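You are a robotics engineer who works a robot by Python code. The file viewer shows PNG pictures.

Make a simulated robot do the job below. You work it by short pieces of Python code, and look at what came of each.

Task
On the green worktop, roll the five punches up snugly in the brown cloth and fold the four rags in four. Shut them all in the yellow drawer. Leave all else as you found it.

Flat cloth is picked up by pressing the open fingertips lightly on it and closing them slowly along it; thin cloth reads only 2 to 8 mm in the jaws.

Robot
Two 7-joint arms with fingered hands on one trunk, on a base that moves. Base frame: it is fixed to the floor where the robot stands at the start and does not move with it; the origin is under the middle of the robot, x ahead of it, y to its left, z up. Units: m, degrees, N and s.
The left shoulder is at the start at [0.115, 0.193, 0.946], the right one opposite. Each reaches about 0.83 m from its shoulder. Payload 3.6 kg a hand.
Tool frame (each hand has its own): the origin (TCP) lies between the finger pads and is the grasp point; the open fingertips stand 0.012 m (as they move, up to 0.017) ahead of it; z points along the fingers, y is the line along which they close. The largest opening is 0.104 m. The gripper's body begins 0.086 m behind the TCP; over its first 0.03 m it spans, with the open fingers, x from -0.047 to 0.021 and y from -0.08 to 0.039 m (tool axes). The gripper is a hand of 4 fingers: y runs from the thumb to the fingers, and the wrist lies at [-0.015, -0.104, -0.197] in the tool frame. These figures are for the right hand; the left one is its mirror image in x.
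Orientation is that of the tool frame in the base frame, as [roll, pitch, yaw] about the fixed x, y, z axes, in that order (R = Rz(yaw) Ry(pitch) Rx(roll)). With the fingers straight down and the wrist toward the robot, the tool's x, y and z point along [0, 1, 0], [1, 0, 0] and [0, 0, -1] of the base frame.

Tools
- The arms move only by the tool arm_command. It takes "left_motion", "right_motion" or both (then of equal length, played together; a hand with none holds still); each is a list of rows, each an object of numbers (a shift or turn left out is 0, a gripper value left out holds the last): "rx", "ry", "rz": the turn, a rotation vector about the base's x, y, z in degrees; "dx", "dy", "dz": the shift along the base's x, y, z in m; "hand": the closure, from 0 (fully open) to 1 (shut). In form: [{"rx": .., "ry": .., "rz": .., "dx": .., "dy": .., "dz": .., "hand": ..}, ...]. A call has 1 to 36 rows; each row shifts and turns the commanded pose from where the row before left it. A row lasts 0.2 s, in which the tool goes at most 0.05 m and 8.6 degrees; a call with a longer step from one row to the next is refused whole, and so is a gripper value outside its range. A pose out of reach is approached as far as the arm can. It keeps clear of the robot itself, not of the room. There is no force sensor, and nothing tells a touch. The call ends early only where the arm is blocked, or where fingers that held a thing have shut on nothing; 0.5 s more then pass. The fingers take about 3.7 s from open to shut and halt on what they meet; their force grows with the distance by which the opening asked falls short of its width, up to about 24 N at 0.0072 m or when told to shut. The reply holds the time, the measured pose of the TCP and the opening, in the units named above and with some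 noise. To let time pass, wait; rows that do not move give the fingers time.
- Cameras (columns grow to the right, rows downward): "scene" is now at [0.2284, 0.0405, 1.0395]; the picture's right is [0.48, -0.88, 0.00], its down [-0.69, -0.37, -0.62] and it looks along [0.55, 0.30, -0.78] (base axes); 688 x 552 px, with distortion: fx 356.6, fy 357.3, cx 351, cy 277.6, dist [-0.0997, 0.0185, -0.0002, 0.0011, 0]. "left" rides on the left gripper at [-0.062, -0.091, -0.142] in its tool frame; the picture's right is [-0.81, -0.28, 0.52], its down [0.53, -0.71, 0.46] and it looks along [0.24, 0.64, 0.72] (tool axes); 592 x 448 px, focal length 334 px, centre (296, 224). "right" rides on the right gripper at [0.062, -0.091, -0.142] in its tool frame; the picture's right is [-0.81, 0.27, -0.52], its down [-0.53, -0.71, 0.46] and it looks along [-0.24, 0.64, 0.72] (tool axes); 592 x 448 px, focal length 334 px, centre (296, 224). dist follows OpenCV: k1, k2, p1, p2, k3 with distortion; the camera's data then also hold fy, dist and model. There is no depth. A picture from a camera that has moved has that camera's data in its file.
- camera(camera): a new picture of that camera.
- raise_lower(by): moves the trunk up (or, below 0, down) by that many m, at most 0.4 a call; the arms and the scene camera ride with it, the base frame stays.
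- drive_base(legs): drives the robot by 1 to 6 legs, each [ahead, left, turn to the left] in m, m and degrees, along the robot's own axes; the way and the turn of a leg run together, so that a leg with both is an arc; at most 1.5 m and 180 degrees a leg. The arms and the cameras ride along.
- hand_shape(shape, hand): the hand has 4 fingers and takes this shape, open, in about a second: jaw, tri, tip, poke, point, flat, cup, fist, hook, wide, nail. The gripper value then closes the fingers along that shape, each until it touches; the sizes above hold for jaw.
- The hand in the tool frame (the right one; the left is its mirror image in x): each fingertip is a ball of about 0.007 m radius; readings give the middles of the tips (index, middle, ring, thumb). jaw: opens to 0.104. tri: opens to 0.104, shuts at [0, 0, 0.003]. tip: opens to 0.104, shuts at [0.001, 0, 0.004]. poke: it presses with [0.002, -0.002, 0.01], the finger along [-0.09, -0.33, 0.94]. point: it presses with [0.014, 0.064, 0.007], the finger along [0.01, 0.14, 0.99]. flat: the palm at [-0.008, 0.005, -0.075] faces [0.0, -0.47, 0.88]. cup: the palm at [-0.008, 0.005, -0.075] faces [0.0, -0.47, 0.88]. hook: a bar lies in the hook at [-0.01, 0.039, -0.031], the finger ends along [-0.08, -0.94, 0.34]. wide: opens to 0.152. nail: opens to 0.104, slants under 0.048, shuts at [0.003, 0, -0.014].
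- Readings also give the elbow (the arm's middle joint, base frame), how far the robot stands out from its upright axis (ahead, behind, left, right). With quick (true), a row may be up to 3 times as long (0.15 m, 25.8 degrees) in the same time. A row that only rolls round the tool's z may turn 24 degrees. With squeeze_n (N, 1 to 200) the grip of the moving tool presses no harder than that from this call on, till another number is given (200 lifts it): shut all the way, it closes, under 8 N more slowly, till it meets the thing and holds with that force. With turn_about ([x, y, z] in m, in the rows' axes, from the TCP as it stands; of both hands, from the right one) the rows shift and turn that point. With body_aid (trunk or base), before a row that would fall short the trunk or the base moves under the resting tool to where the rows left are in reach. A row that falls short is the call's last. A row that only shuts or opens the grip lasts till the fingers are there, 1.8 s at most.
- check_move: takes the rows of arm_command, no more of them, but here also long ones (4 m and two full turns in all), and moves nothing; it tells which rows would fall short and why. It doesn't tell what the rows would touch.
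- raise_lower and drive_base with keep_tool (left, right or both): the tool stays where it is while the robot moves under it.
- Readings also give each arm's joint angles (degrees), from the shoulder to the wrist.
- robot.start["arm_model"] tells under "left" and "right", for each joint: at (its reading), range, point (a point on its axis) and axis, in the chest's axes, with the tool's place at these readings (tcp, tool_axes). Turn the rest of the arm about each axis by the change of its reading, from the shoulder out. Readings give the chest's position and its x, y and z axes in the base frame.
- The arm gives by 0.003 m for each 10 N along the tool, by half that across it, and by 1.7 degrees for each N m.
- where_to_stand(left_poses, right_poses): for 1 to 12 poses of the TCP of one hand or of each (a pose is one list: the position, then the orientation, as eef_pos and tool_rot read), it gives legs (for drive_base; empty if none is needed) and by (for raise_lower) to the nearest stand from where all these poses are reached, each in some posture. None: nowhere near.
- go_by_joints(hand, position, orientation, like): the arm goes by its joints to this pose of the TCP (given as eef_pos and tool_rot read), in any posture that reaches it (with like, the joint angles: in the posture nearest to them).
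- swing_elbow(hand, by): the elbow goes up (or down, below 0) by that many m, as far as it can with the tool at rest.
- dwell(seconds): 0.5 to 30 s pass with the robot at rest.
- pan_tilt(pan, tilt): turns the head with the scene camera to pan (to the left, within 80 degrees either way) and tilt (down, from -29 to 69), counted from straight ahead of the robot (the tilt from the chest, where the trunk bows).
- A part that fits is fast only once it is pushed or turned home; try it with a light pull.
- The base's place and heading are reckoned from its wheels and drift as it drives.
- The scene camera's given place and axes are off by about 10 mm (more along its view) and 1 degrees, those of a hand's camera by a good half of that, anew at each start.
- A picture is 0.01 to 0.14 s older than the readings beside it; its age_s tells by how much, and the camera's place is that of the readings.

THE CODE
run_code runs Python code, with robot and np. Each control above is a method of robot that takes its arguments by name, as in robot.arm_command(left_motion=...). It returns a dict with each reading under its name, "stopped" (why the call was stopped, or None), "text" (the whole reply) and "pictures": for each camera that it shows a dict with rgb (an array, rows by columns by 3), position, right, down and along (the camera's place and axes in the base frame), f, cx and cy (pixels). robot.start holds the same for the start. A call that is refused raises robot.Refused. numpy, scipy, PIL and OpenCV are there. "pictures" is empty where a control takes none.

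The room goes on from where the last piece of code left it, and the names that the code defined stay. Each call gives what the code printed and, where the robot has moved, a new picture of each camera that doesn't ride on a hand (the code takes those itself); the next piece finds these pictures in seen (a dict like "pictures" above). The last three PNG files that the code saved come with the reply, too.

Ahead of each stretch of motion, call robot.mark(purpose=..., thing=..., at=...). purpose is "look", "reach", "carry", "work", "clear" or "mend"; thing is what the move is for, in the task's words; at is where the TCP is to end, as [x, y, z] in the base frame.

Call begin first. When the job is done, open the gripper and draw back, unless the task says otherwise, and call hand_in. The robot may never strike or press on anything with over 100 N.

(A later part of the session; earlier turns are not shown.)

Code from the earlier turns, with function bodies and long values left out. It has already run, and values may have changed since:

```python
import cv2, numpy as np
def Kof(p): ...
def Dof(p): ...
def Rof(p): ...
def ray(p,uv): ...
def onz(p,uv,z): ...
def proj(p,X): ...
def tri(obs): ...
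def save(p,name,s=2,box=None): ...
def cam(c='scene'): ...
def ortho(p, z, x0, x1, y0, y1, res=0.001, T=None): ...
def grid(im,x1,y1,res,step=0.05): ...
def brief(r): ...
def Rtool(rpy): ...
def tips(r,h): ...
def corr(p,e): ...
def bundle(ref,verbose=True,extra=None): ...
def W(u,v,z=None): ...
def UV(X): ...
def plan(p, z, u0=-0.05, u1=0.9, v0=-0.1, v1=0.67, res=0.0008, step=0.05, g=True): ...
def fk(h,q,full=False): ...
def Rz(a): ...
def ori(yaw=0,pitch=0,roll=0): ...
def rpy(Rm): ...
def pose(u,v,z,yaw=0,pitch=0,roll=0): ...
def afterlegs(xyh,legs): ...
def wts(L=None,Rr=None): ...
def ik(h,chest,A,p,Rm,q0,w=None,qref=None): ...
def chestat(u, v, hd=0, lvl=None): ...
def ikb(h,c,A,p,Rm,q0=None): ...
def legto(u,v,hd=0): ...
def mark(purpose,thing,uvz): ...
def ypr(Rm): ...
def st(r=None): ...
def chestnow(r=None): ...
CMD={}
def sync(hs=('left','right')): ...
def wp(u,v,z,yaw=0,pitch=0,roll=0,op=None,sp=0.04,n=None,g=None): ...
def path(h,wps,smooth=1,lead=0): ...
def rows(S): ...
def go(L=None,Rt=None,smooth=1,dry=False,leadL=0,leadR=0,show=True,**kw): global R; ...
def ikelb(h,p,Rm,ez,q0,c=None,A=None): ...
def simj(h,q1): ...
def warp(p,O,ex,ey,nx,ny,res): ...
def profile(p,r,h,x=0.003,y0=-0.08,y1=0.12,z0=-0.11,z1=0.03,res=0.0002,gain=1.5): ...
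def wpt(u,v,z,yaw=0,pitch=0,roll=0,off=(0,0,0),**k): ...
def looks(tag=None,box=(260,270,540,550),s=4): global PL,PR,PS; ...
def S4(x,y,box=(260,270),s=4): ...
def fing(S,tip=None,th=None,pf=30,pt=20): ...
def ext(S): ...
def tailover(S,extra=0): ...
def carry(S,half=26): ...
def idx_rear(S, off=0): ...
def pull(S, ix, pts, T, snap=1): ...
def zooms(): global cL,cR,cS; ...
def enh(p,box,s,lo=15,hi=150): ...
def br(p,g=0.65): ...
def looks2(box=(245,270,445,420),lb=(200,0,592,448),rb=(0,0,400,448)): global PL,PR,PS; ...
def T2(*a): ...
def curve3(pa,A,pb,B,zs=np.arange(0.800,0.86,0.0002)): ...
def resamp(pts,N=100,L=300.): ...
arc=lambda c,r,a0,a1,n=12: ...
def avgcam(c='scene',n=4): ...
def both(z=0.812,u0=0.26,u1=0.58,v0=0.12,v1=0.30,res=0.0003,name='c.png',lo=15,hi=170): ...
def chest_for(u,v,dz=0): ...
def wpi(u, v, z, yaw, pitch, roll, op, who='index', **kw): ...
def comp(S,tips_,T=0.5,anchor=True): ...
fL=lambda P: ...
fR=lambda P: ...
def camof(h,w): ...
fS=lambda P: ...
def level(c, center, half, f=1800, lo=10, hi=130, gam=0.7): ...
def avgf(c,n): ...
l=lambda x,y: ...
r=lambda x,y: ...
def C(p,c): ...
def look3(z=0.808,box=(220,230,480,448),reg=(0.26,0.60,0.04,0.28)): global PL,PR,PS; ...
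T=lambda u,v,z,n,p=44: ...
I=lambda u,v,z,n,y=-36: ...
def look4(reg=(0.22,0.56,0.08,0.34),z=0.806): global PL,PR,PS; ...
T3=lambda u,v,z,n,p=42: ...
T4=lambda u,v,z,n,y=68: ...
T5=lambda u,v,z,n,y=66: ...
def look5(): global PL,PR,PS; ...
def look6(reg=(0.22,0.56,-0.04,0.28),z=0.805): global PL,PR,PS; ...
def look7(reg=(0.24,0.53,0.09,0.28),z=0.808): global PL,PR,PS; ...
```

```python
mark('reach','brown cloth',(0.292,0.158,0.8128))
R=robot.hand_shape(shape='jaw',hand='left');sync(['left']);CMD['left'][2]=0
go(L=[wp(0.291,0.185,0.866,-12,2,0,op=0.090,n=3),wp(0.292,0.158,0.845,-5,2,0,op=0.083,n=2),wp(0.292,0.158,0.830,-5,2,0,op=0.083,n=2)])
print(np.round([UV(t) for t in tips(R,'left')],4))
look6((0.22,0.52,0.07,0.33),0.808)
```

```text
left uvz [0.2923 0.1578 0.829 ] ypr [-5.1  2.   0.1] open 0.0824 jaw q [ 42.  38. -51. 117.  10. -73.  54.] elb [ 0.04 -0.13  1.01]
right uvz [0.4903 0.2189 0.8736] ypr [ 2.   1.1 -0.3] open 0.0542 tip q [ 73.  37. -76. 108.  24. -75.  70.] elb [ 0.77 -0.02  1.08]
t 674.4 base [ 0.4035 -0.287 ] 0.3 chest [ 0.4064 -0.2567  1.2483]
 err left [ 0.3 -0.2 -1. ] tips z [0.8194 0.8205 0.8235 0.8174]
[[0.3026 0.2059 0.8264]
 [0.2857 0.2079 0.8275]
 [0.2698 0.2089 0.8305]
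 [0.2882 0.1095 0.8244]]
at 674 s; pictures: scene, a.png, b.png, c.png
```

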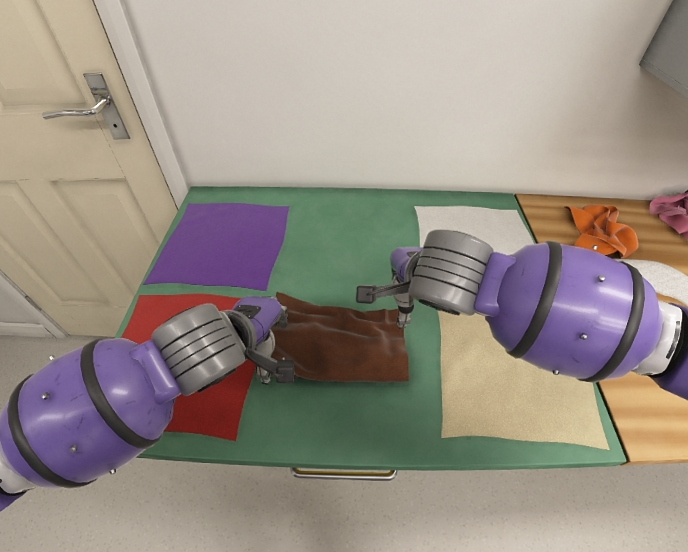

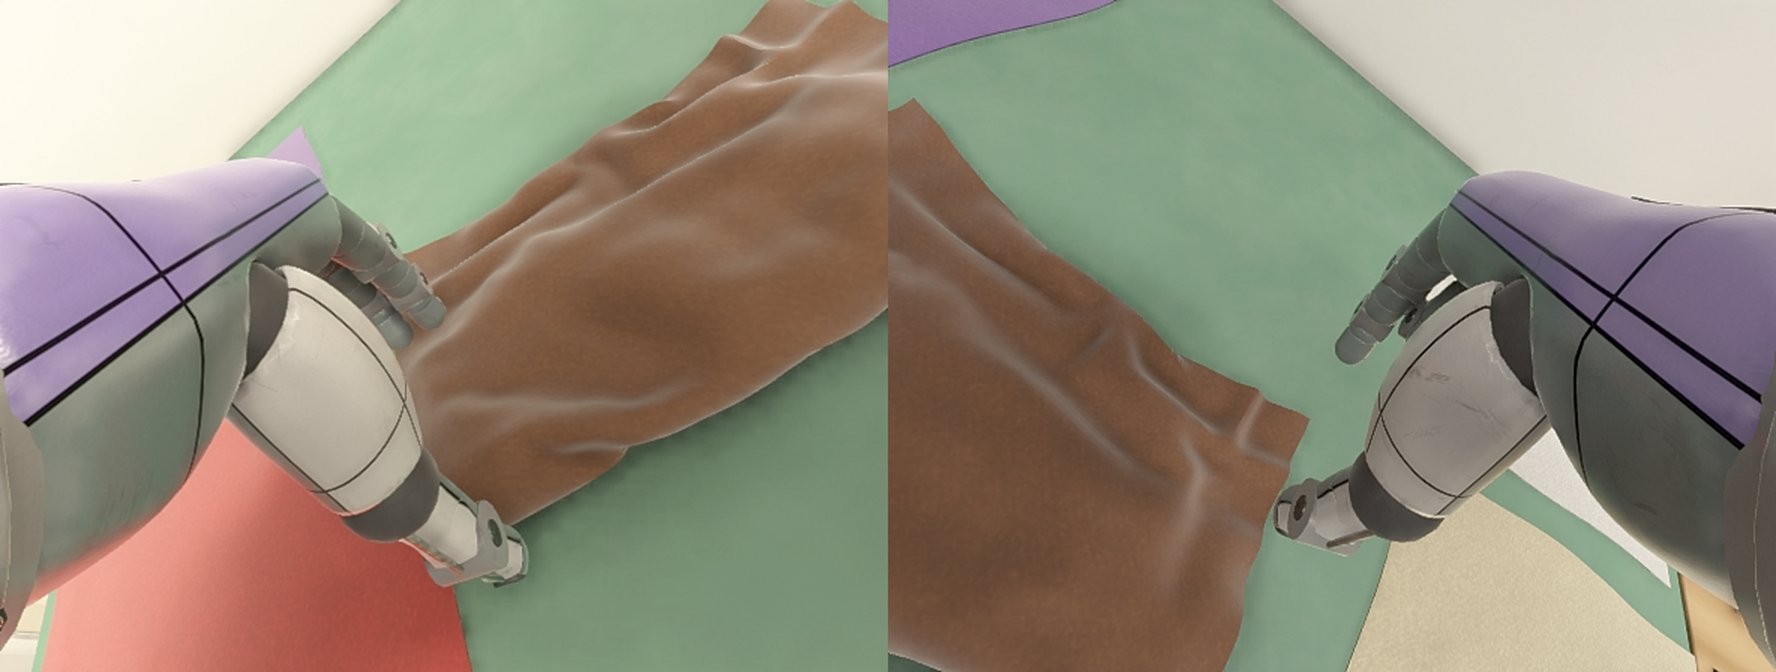

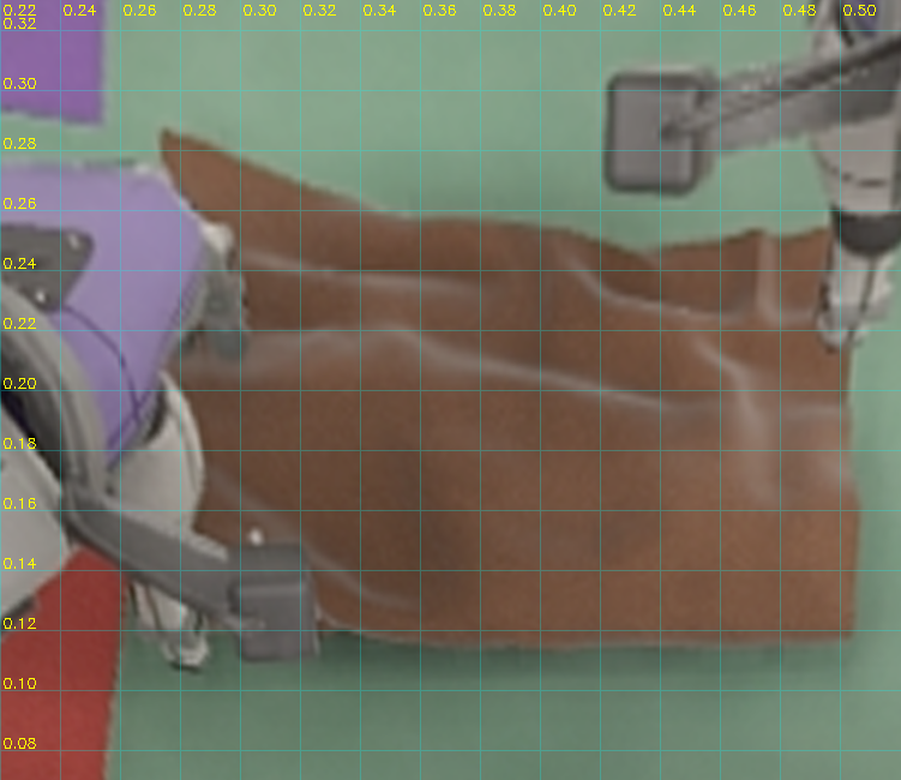

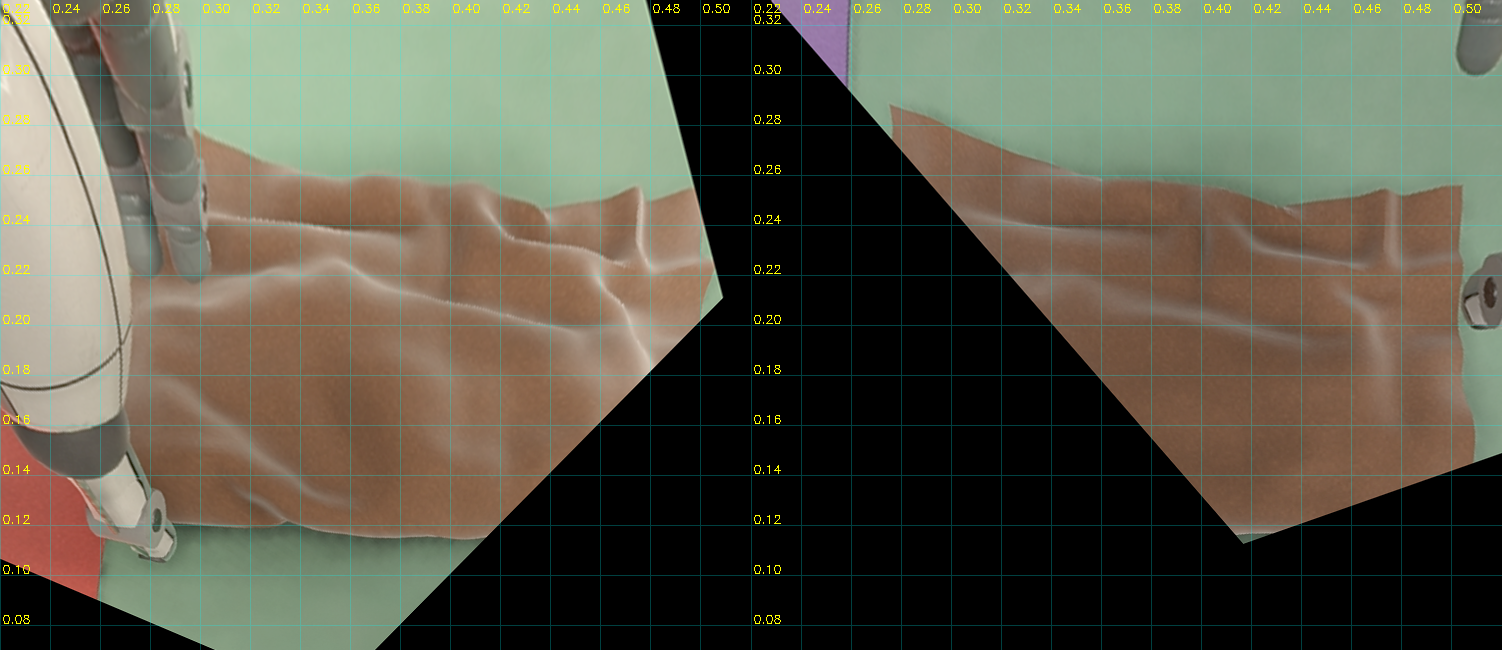

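```python
go(L=[wp(0.2895,0.1615,0.824,-5,2,0,op=0.089,n=2),wp(0.2895,0.1615,0.8132,-5,2,0,op=0.089,n=3),wp(0.2895,0.1615,0.8132,-5,2,0,n=1)])
mark('work','brown cloth',(0.291,0.176,0.8132))
go(L=[wp(0.291,0.177,0.8132,-5,2,0,op=0.004,n=17),wp(0.291,0.177,0.8132,-5,2,0,g=1,n=2)],smooth=0,squeeze_n=9)
look6((0.22,0.52,0.07,0.33),0.808)
```

```text
left uvz [0.2896 0.1608 0.8129] ypr [-5.1  1.9  0.1] open 0.0882 jaw q [ 41.  38. -52. 114.   9. -70.  54.] elb [ 0.04 -0.13  1.  ]
right uvz [0.4902 0.219  0.8735] ypr [ 2.   1.  -0.3] open 0.0542 tip q [ 73.  37. -76. 108.  24. -75.  70.] elb [ 0.77 -0.02  1.08]
t 675.8 base [ 0.4035 -0.287 ] 0.3 chest [ 0.4064 -0.2567  1.2483]
 err left [ 0.1 -0.7 -0.3] tips z [0.8031 0.804  0.8069 0.8012]
left uvz [0.2906 0.1769 0.8135] ypr [-5.1  2.   0.1] open 0.0107 jaw q [ 43.  36. -51. 111.  10. -69.  52.] elb [ 0.05 -0.12  1.  ]
right uvz [0.4903 0.2189 0.8735] ypr [ 2.   1.  -0.3] open 0.0542 tip q [ 73.  37. -76. 108.  24. -75.  70.] elb [ 0.77 -0.02  1.08]
t 681.7 base [ 0.4035 -0.287 ] 0.3 chest [ 0.4064 -0.2567  1.2483]
 err left [-0.4 -0.1  0.3] tips z [0.8039 0.8037 0.8061 0.8056]
at 682 s; pictures: scene, a.png, b.png, c.png
```

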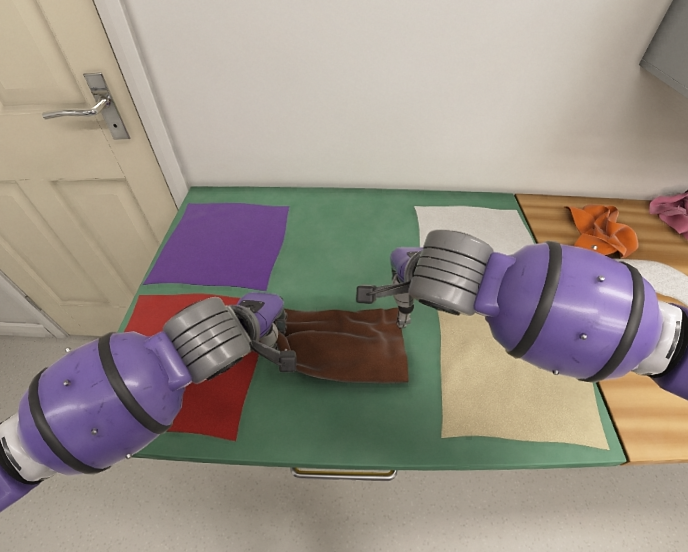

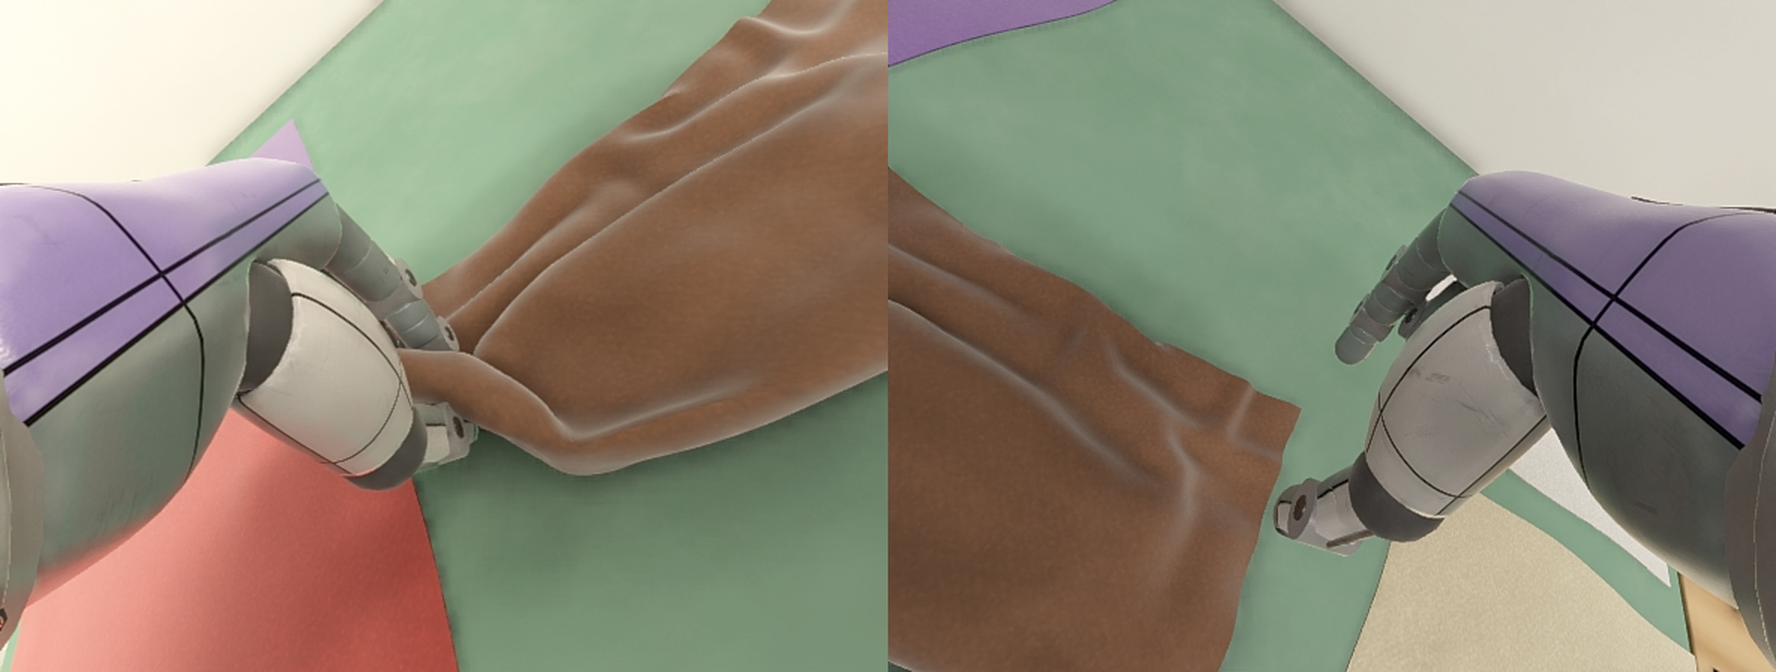

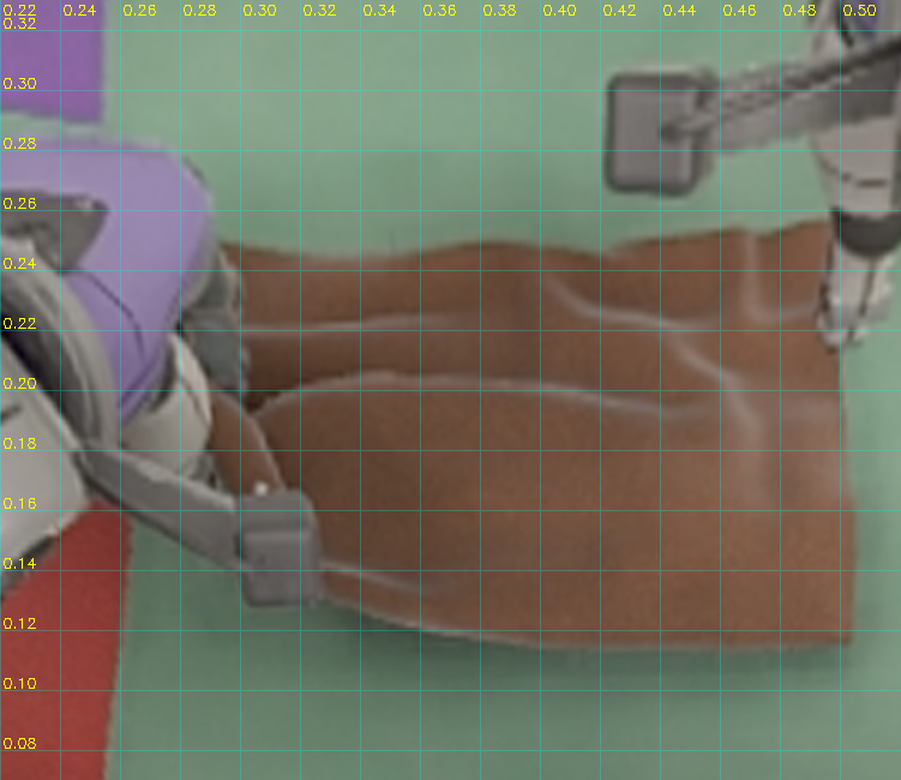

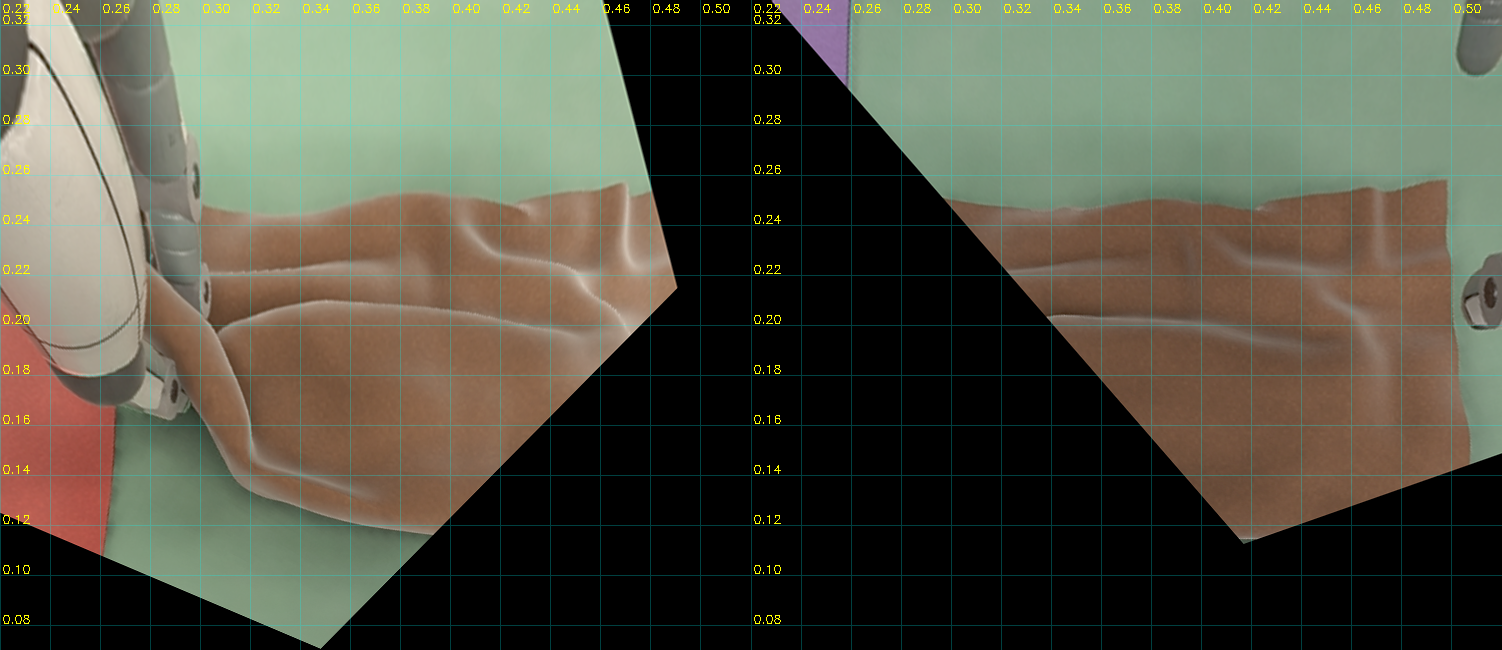

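```python
mark('reach','punches in the brown cloth',(0.438,0.147,0.8135))
R=robot.hand_shape(shape='jaw',hand='right');sync(['right']);CMD['right'][2]=0
go(L=[wp(0.294,0.176,0.828,-12,2,0,n=3),wp(0.300,0.174,0.850,-28,2,0,n=4),wp(0.303,0.173,0.862,-38,2,0,n=3)],
   Rt=[wp(0.475,0.19,0.874,0,2,-3,n=4),wp(0.452,0.152,0.866,-2,2,-8,n=6)],squeeze_n=14)
look6((0.24,0.54,0.05,0.31),0.812)
```

```text
left uvz [0.3027 0.1735 0.8613] ypr [-38.    1.7  -0. ] open 0.0052 jaw q [ 55.  46. -56. 112.  42. -56.  19.] elb [ 0.   -0.09  1.06]
right uvz [0.4515 0.1524 0.8663] ypr [-1.6  1.7 -7.8] open 0.0983 jaw q [ 64.  37. -75. 120.  14. -80.  83.] elb [ 0.77 -0.05  1.05]
t 685.3 base [ 0.4035 -0.287 ] 0.3 chest [ 0.4064 -0.2567  1.2488]
 err left [-0.3  0.5 -0.7] tips z [0.8506 0.8526 0.8541 0.8536]
 err right [-0.5  0.4  0.3] tips z [0.859  0.8556 0.8576 0.8554]
at 685 s; pictures: scene, a.png, b.png, c.png
```

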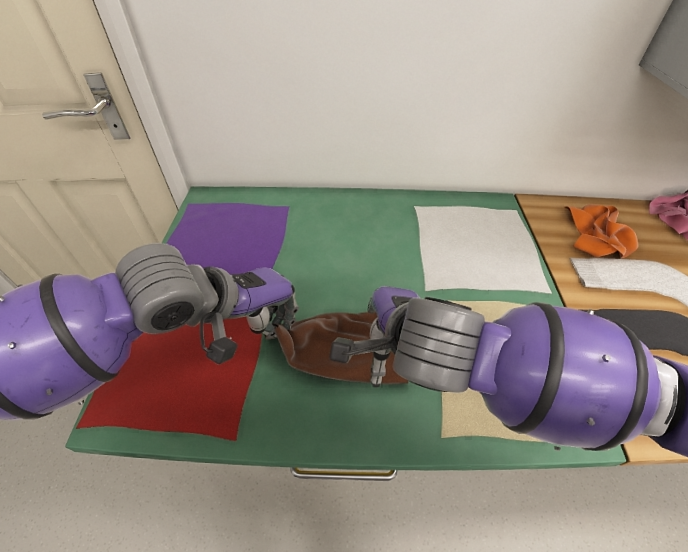

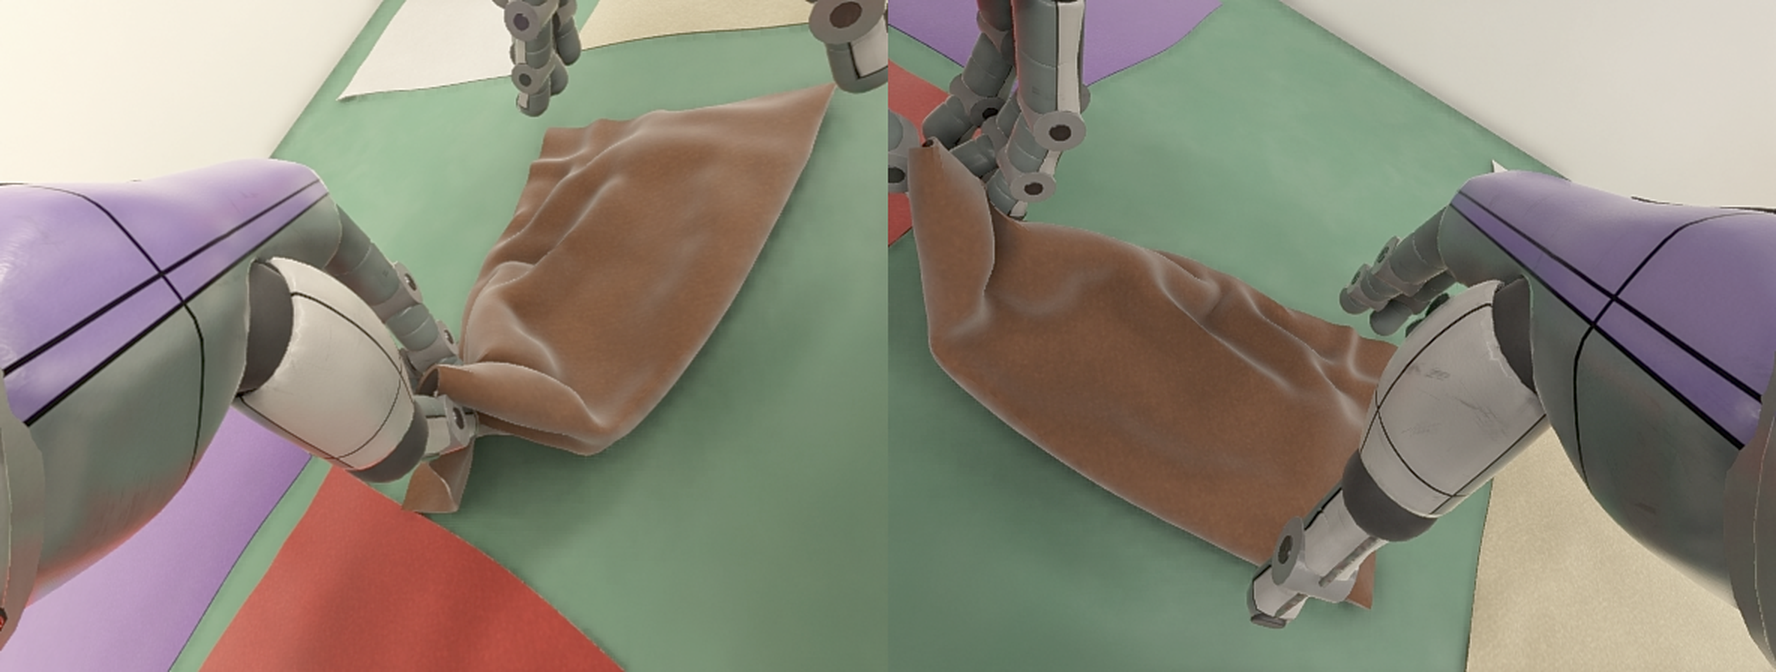

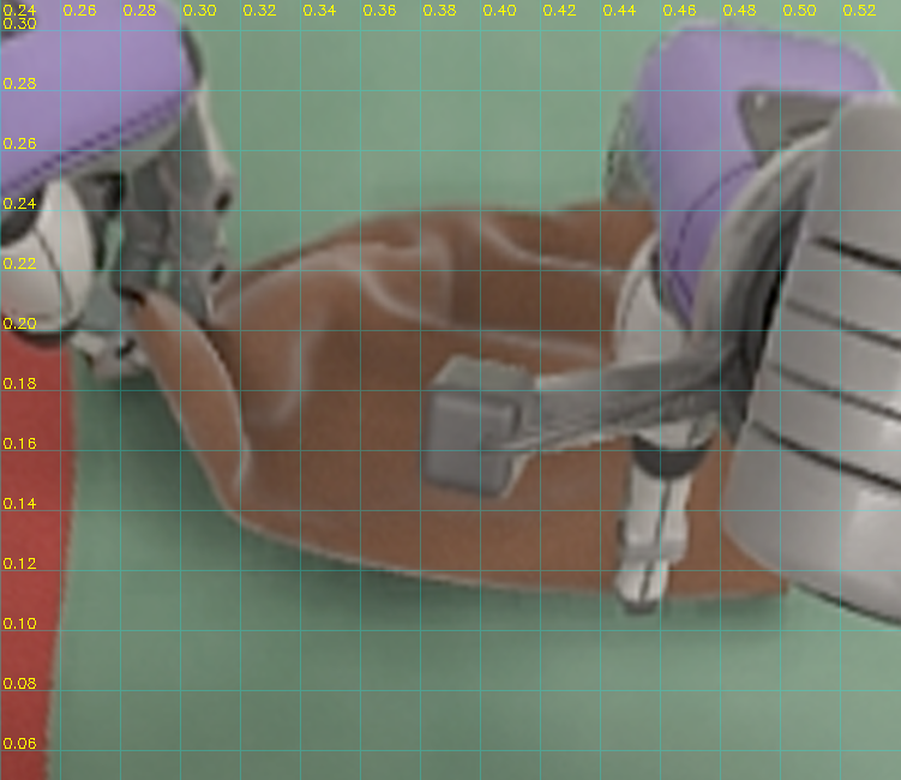

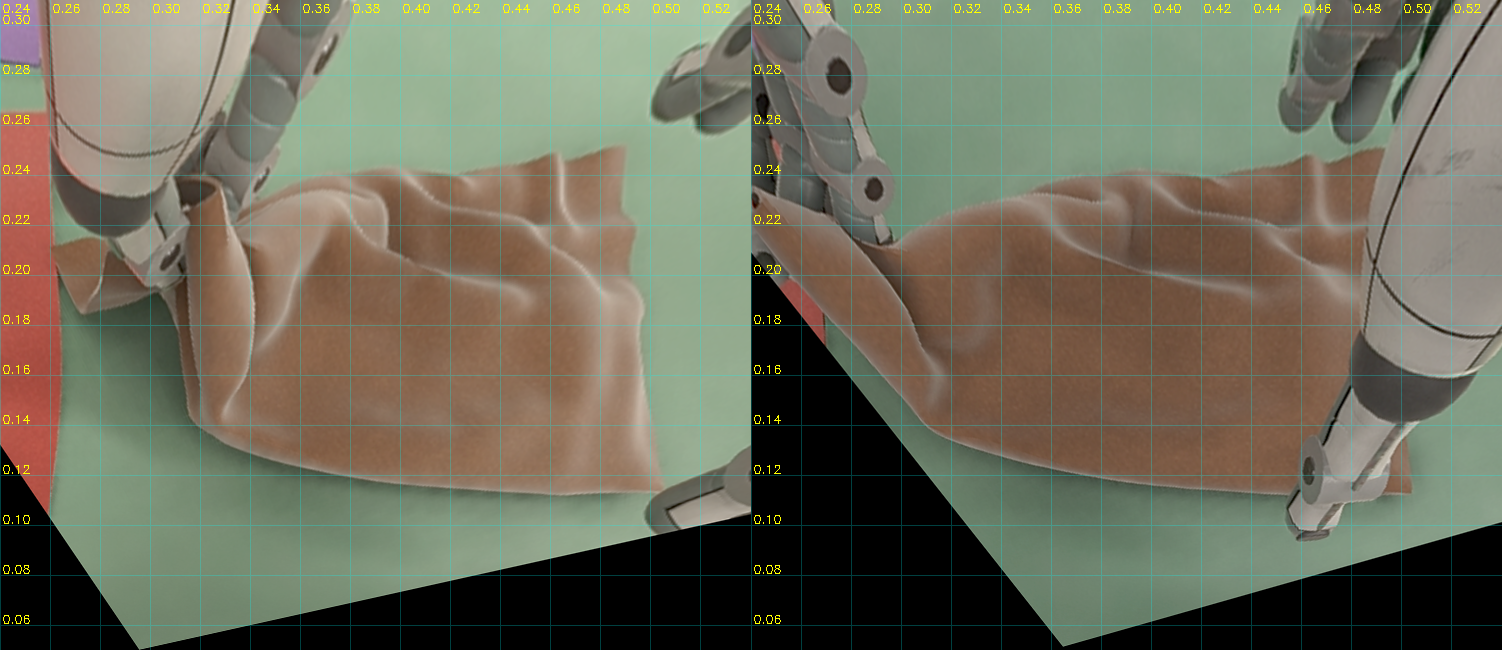

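```python
c,A=chestnow()
q0=np.array(R['right_joint angles'])
for pit in (-20,-35,-45,-55):
    for v in (0.08,0.14,0.20,0.26):
        for z in (0.83,0.88):
            q,e,pts=ikb('right',c,A,W(0.44,v,z),ori(-2,pit,-8),q0)
            print(pit,v,z,np.round(q),round(e,1),np.round(UV(pts[3]),2))
```

```text
-20 0.08 0.83 [ 70.  36. -83. 117.  37. -80.  87.] 0.0 [ 0.76 -0.03  1.07]
-20 0.08 0.88 [ 82.  38. -89. 123.  46. -82.  93.] 0.0 [ 0.77 -0.    1.12]
-20 0.14 0.83 [ 74.  33. -81. 105.  43. -76.  79.] 0.0 [ 0.74 -0.01  1.08]
-20 0.14 0.88 [ 84.  35. -85. 110.  50. -78.  83.] 0.0 [0.75 0.01 1.12]
-20 0.2 0.83 [ 76.  28. -78.  91.  47. -72.  69.] 0.0 [0.72 0.01 1.08]
-20 0.2 0.88 [ 85.  30. -82.  96.  54. -75.  73.] 0.0 [0.73 0.02 1.12]
-20 0.26 0.83 [ 79.  21. -74.  73.  51. -69.  58.] 0.0 [0.68 0.02 1.09]
-20 0.26 0.88 [ 86.  24. -79.  79.  57. -72.  62.] 0.0 [0.7  0.04 1.12]
-35 0.08 0.83 [ 79.  34. -87. 106.  60. -76.  80.] 0.0 [ 0.75 -0.    1.1 ]
-35 0.08 0.88 [ 88.  35. -90. 111.  67. -78.  84.] 0.0 [0.76 0.01 1.14]
-35 0.14 0.83 [ 81.  29. -85.  92.  65. -75.  70.] 0.0 [0.72 0.01 1.1 ]
-35 0.14 0.88 [ 89.  31. -88.  97.  71. -77.  73.] 0.0 [0.73 0.03 1.14]
-35 0.2 0.83 [ 83.  22. -82.  74.  68. -74.  59.] 0.0 [0.69 0.03 1.11]
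-35 0.2 0.88 [ 90.  25. -85.  80.  74. -77.  62.] 0.0 [0.7  0.04 1.14]
-35 0.26 0.83 [ 85.  12. -77.  50.  69. -74.  44.] 0.0 [0.63 0.05 1.11]
-35 0.26 0.88 [ 91.  16. -81.  58.  75. -77.  48.] 0.0 [0.65 0.05 1.14]
-45 0.08 0.83 [ 81.  31. -88.  96.  73. -77.  73.] 0.0 [0.73 0.01 1.1 ]
-45 0.08 0.88 [ 89.  33. -91. 102.  79. -78.  76.] 0.0 [0.74 0.02 1.14]
-45 0.14 0.83 [ 84.  25. -86.  80.  77. -77.  62.] 0.0 [0.7  0.03 1.11]
-45 0.14 0.88 [ 91.  27. -89.  86.  83. -79.  66.] 0.0 [0.72 0.04 1.14]
-45 0.2 0.83 [ 85.  16. -83.  60.  79. -78.  49.] 0.0 [0.66 0.04 1.11]
-45 0.2 0.88 [ 92.  20. -86.  67.  85. -81.  53.] 0.0 [0.68 0.05 1.15]
-45 0.26 0.83 [ 89.  -6. -68.  11.  71. -78.  22.] 1.3 [0.54 0.05 1.14]
-45 0.26 0.88 [ 92.   5. -79.  35.  82. -84.  35.] 0.0 [0.6  0.06 1.15]
-55 0.08 0.83 [ 83.  27. -89.  85.  85. -79.  65.] 0.0 [0.72 0.02 1.11]
-55 0.08 0.88 [ 90.  30. -91.  92.  90. -81.  69.] 0.0 [0.73 0.03 1.14]
-55 0.14 0.83 [ 85.  20. -87.  67.  88. -82.  53.] 0.0 [0.68 0.04 1.11]
-55 0.14 0.88 [ 91.  23. -90.  74.  93. -84.  58.] 0.0 [0.69 0.05 1.14]
-55 0.2 0.83 [ 86.   7. -81.  37.  86. -86.  37.] 0.0 [0.61 0.05 1.12]
-55 0.2 0.88 [ 92.  12. -86.  49.  93. -88.  43.] 0.0 [0.63 0.06 1.14]
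-55 0.26 0.83 [ 90.  -5. -79.  11.  84. -81.  23.] 26.3 [0.54 0.05 1.14]
-55 0.26 0.88 [ 94.  -5. -79.  11.  85. -88.  23.] 16.3 [0.54 0.06 1.16]
at 685 s; pictures: none, as the robot has not moved
```

```python
go(L=[wp(0.306,0.173,0.876,-38,2,0,n=5)],
   Rt=[wp(0.441,0.148,0.845,-2,2,-8,op=0.098,n=2),wp(0.438,0.147,0.826,-2,2,-8,op=0.098,n=3)],squeeze_n=14)
print(np.round([UV(t) for t in tips(R,'right')],4))
look6((0.24,0.54,0.05,0.31),0.812)
```

```text
left uvz [0.3064 0.1735 0.8753] ypr [-37.8   1.7   0.1] open 0.0046 jaw q [ 56.  46. -56. 114.  42. -58.  20.] elb [ 0.   -0.09  1.06]
right uvz [0.4383 0.1478 0.826 ] ypr [-1.6  1.7 -7.7] open 0.096 jaw q [ 62.  34. -78. 114.   9. -76.  85.] elb [ 0.75 -0.05  1.04]
t 686.6 base [ 0.4035 -0.287 ] 0.3 chest [ 0.4063 -0.2566  1.2483]
 err left [ 0.4  0.5 -0.7] tips z [0.8656 0.8666 0.8676 0.8676]
 err right [0.3 0.8 0. ] tips z [0.8175 0.8152 0.8171 0.8151]
[[0.4333 0.2044 0.8245]
 [0.4505 0.2029 0.8222]
 [0.4681 0.2039 0.8241]
 [0.4367 0.0907 0.8221]]
at 687 s; pictures: scene, a.png, b.png, c.png
```

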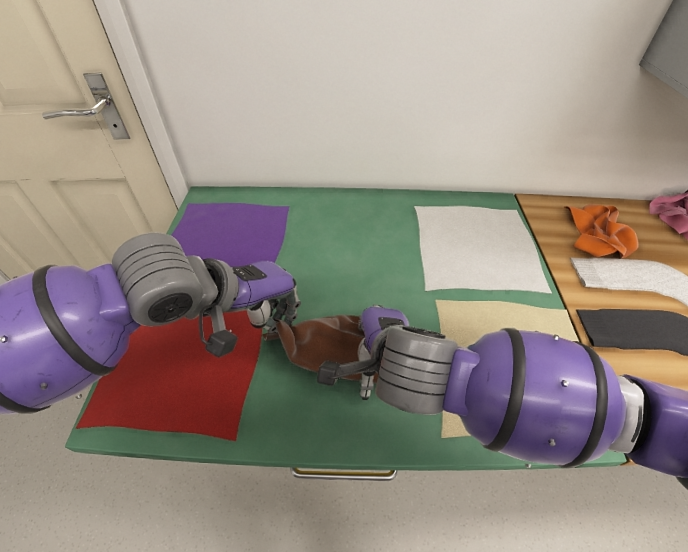

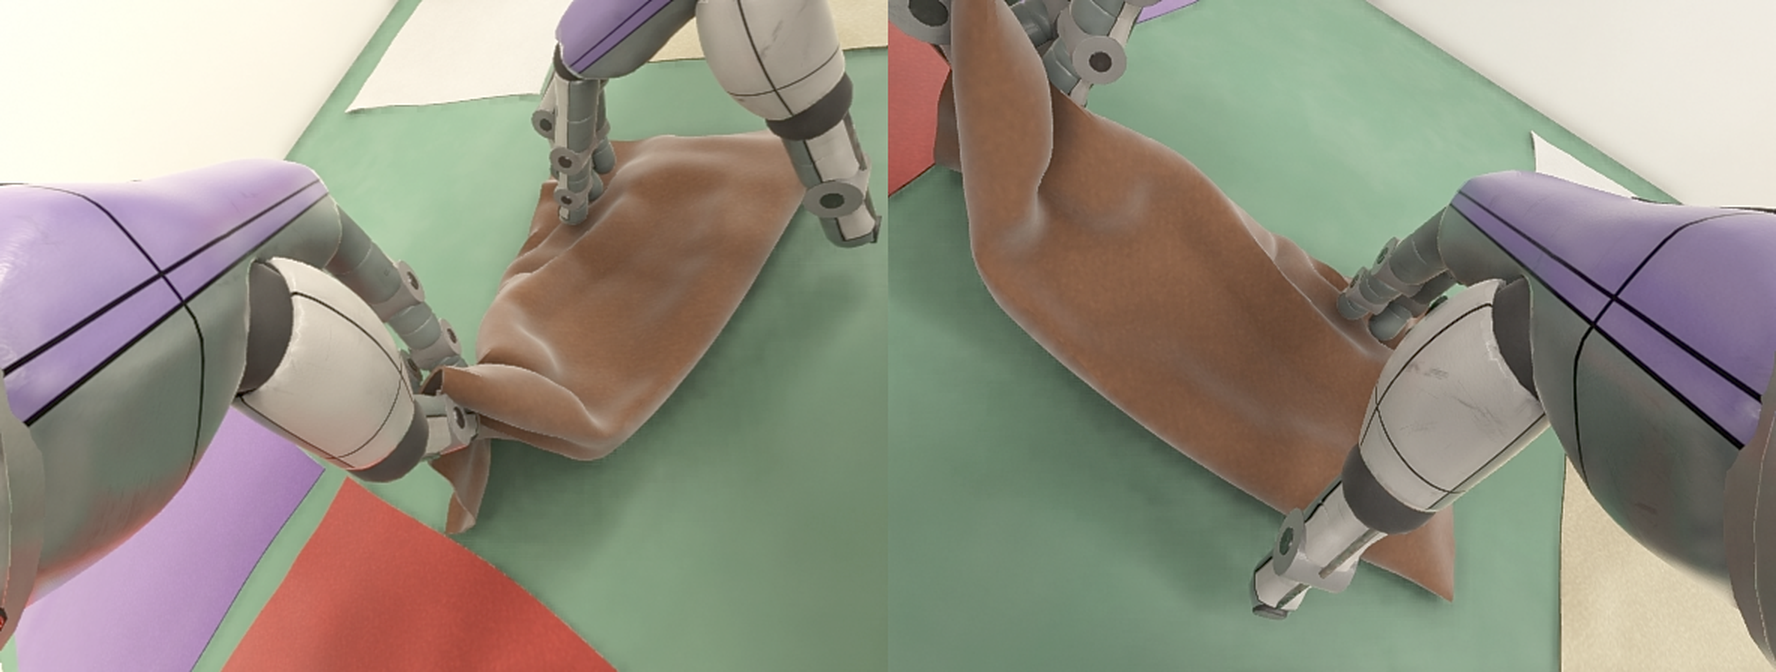

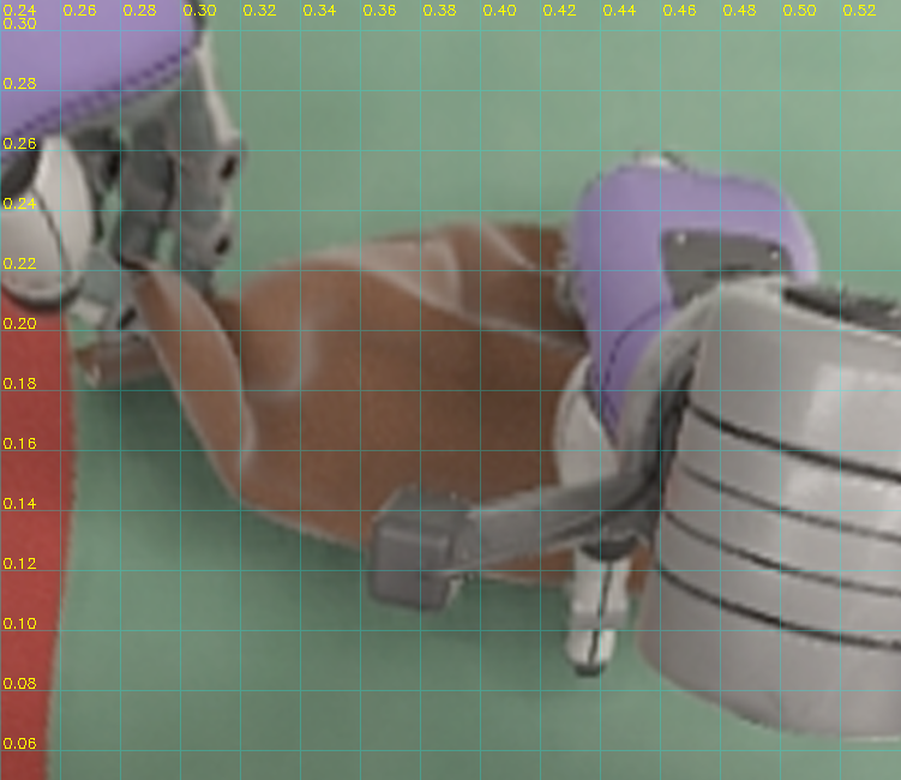

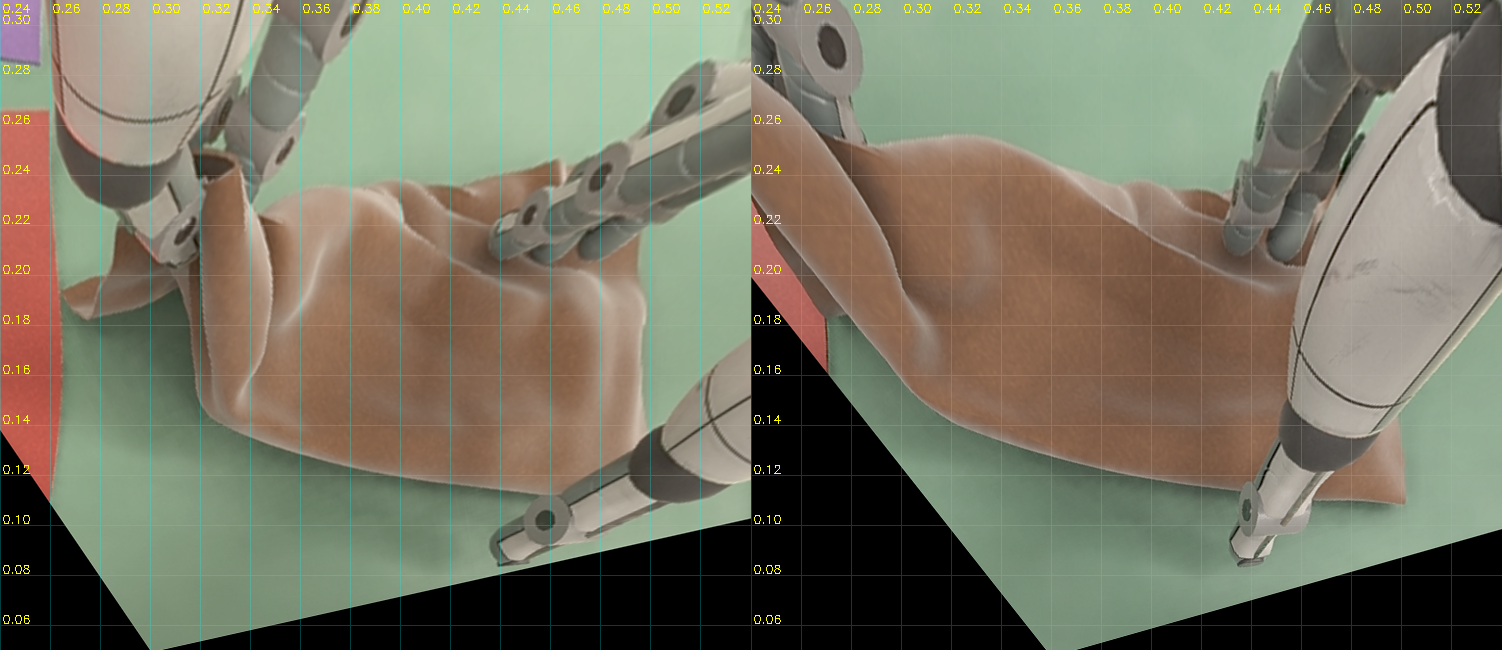

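```python
go(Rt=[wp(0.438,0.146,0.8135,-2,2,-8,op=0.098,n=3),wp(0.438,0.146,0.8135,-2,2,-8,n=1)],squeeze_n=12)
mark('work','punches in the brown cloth',(0.438,0.172,0.8135))
go(Rt=[wp(0.4385,0.1555,0.8133,-2,2,-8,op=0.078,n=4),wp(0.439,0.1665,0.8133,-2,2,-8,op=0.052,n=7)],smooth=0,squeeze_n=12)
look6((0.24,0.54,0.05,0.31),0.815)
```

```text
left uvz [0.3065 0.1734 0.8751] ypr [-37.9   1.7   0.1] open 0.0046 jaw q [ 56.  46. -56. 114.  42. -58.  20.] elb [ 0.   -0.09  1.06]
right uvz [0.438  0.1461 0.8141] ypr [-1.5  1.8 -7.8] open 0.096 jaw q [ 60.  34. -79. 113.   8. -74.  85.] elb [ 0.75 -0.06  1.03]
t 687.9 base [ 0.4035 -0.287 ] 0.3 chest [ 0.4063 -0.2565  1.2483]
 err right [-0.   0.1  0.6] tips z [0.8057 0.8034 0.8052 0.8031]
left uvz [0.3065 0.1734 0.8752] ypr [-37.9   1.7   0.1] open 0.0046 jaw q [ 56.  46. -56. 114.  42. -58.  20.] elb [ 0.   -0.09  1.06]
right uvz [0.4384 0.1668 0.8144] ypr [-1.5  1.8 -7.8] open 0.0447 jaw q [ 62.  33. -78. 109.  10. -72.  83.] elb [ 0.74 -0.05  1.04]
t 691.0 base [ 0.4035 -0.287 ] 0.3 chest [ 0.4063 -0.2566  1.2484]
 err right [-0.6  0.3  1.1] tips z [0.8049 0.8035 0.8042 0.804 ]
at 691 s; pictures: scene, a.png, b.png, c.png
```

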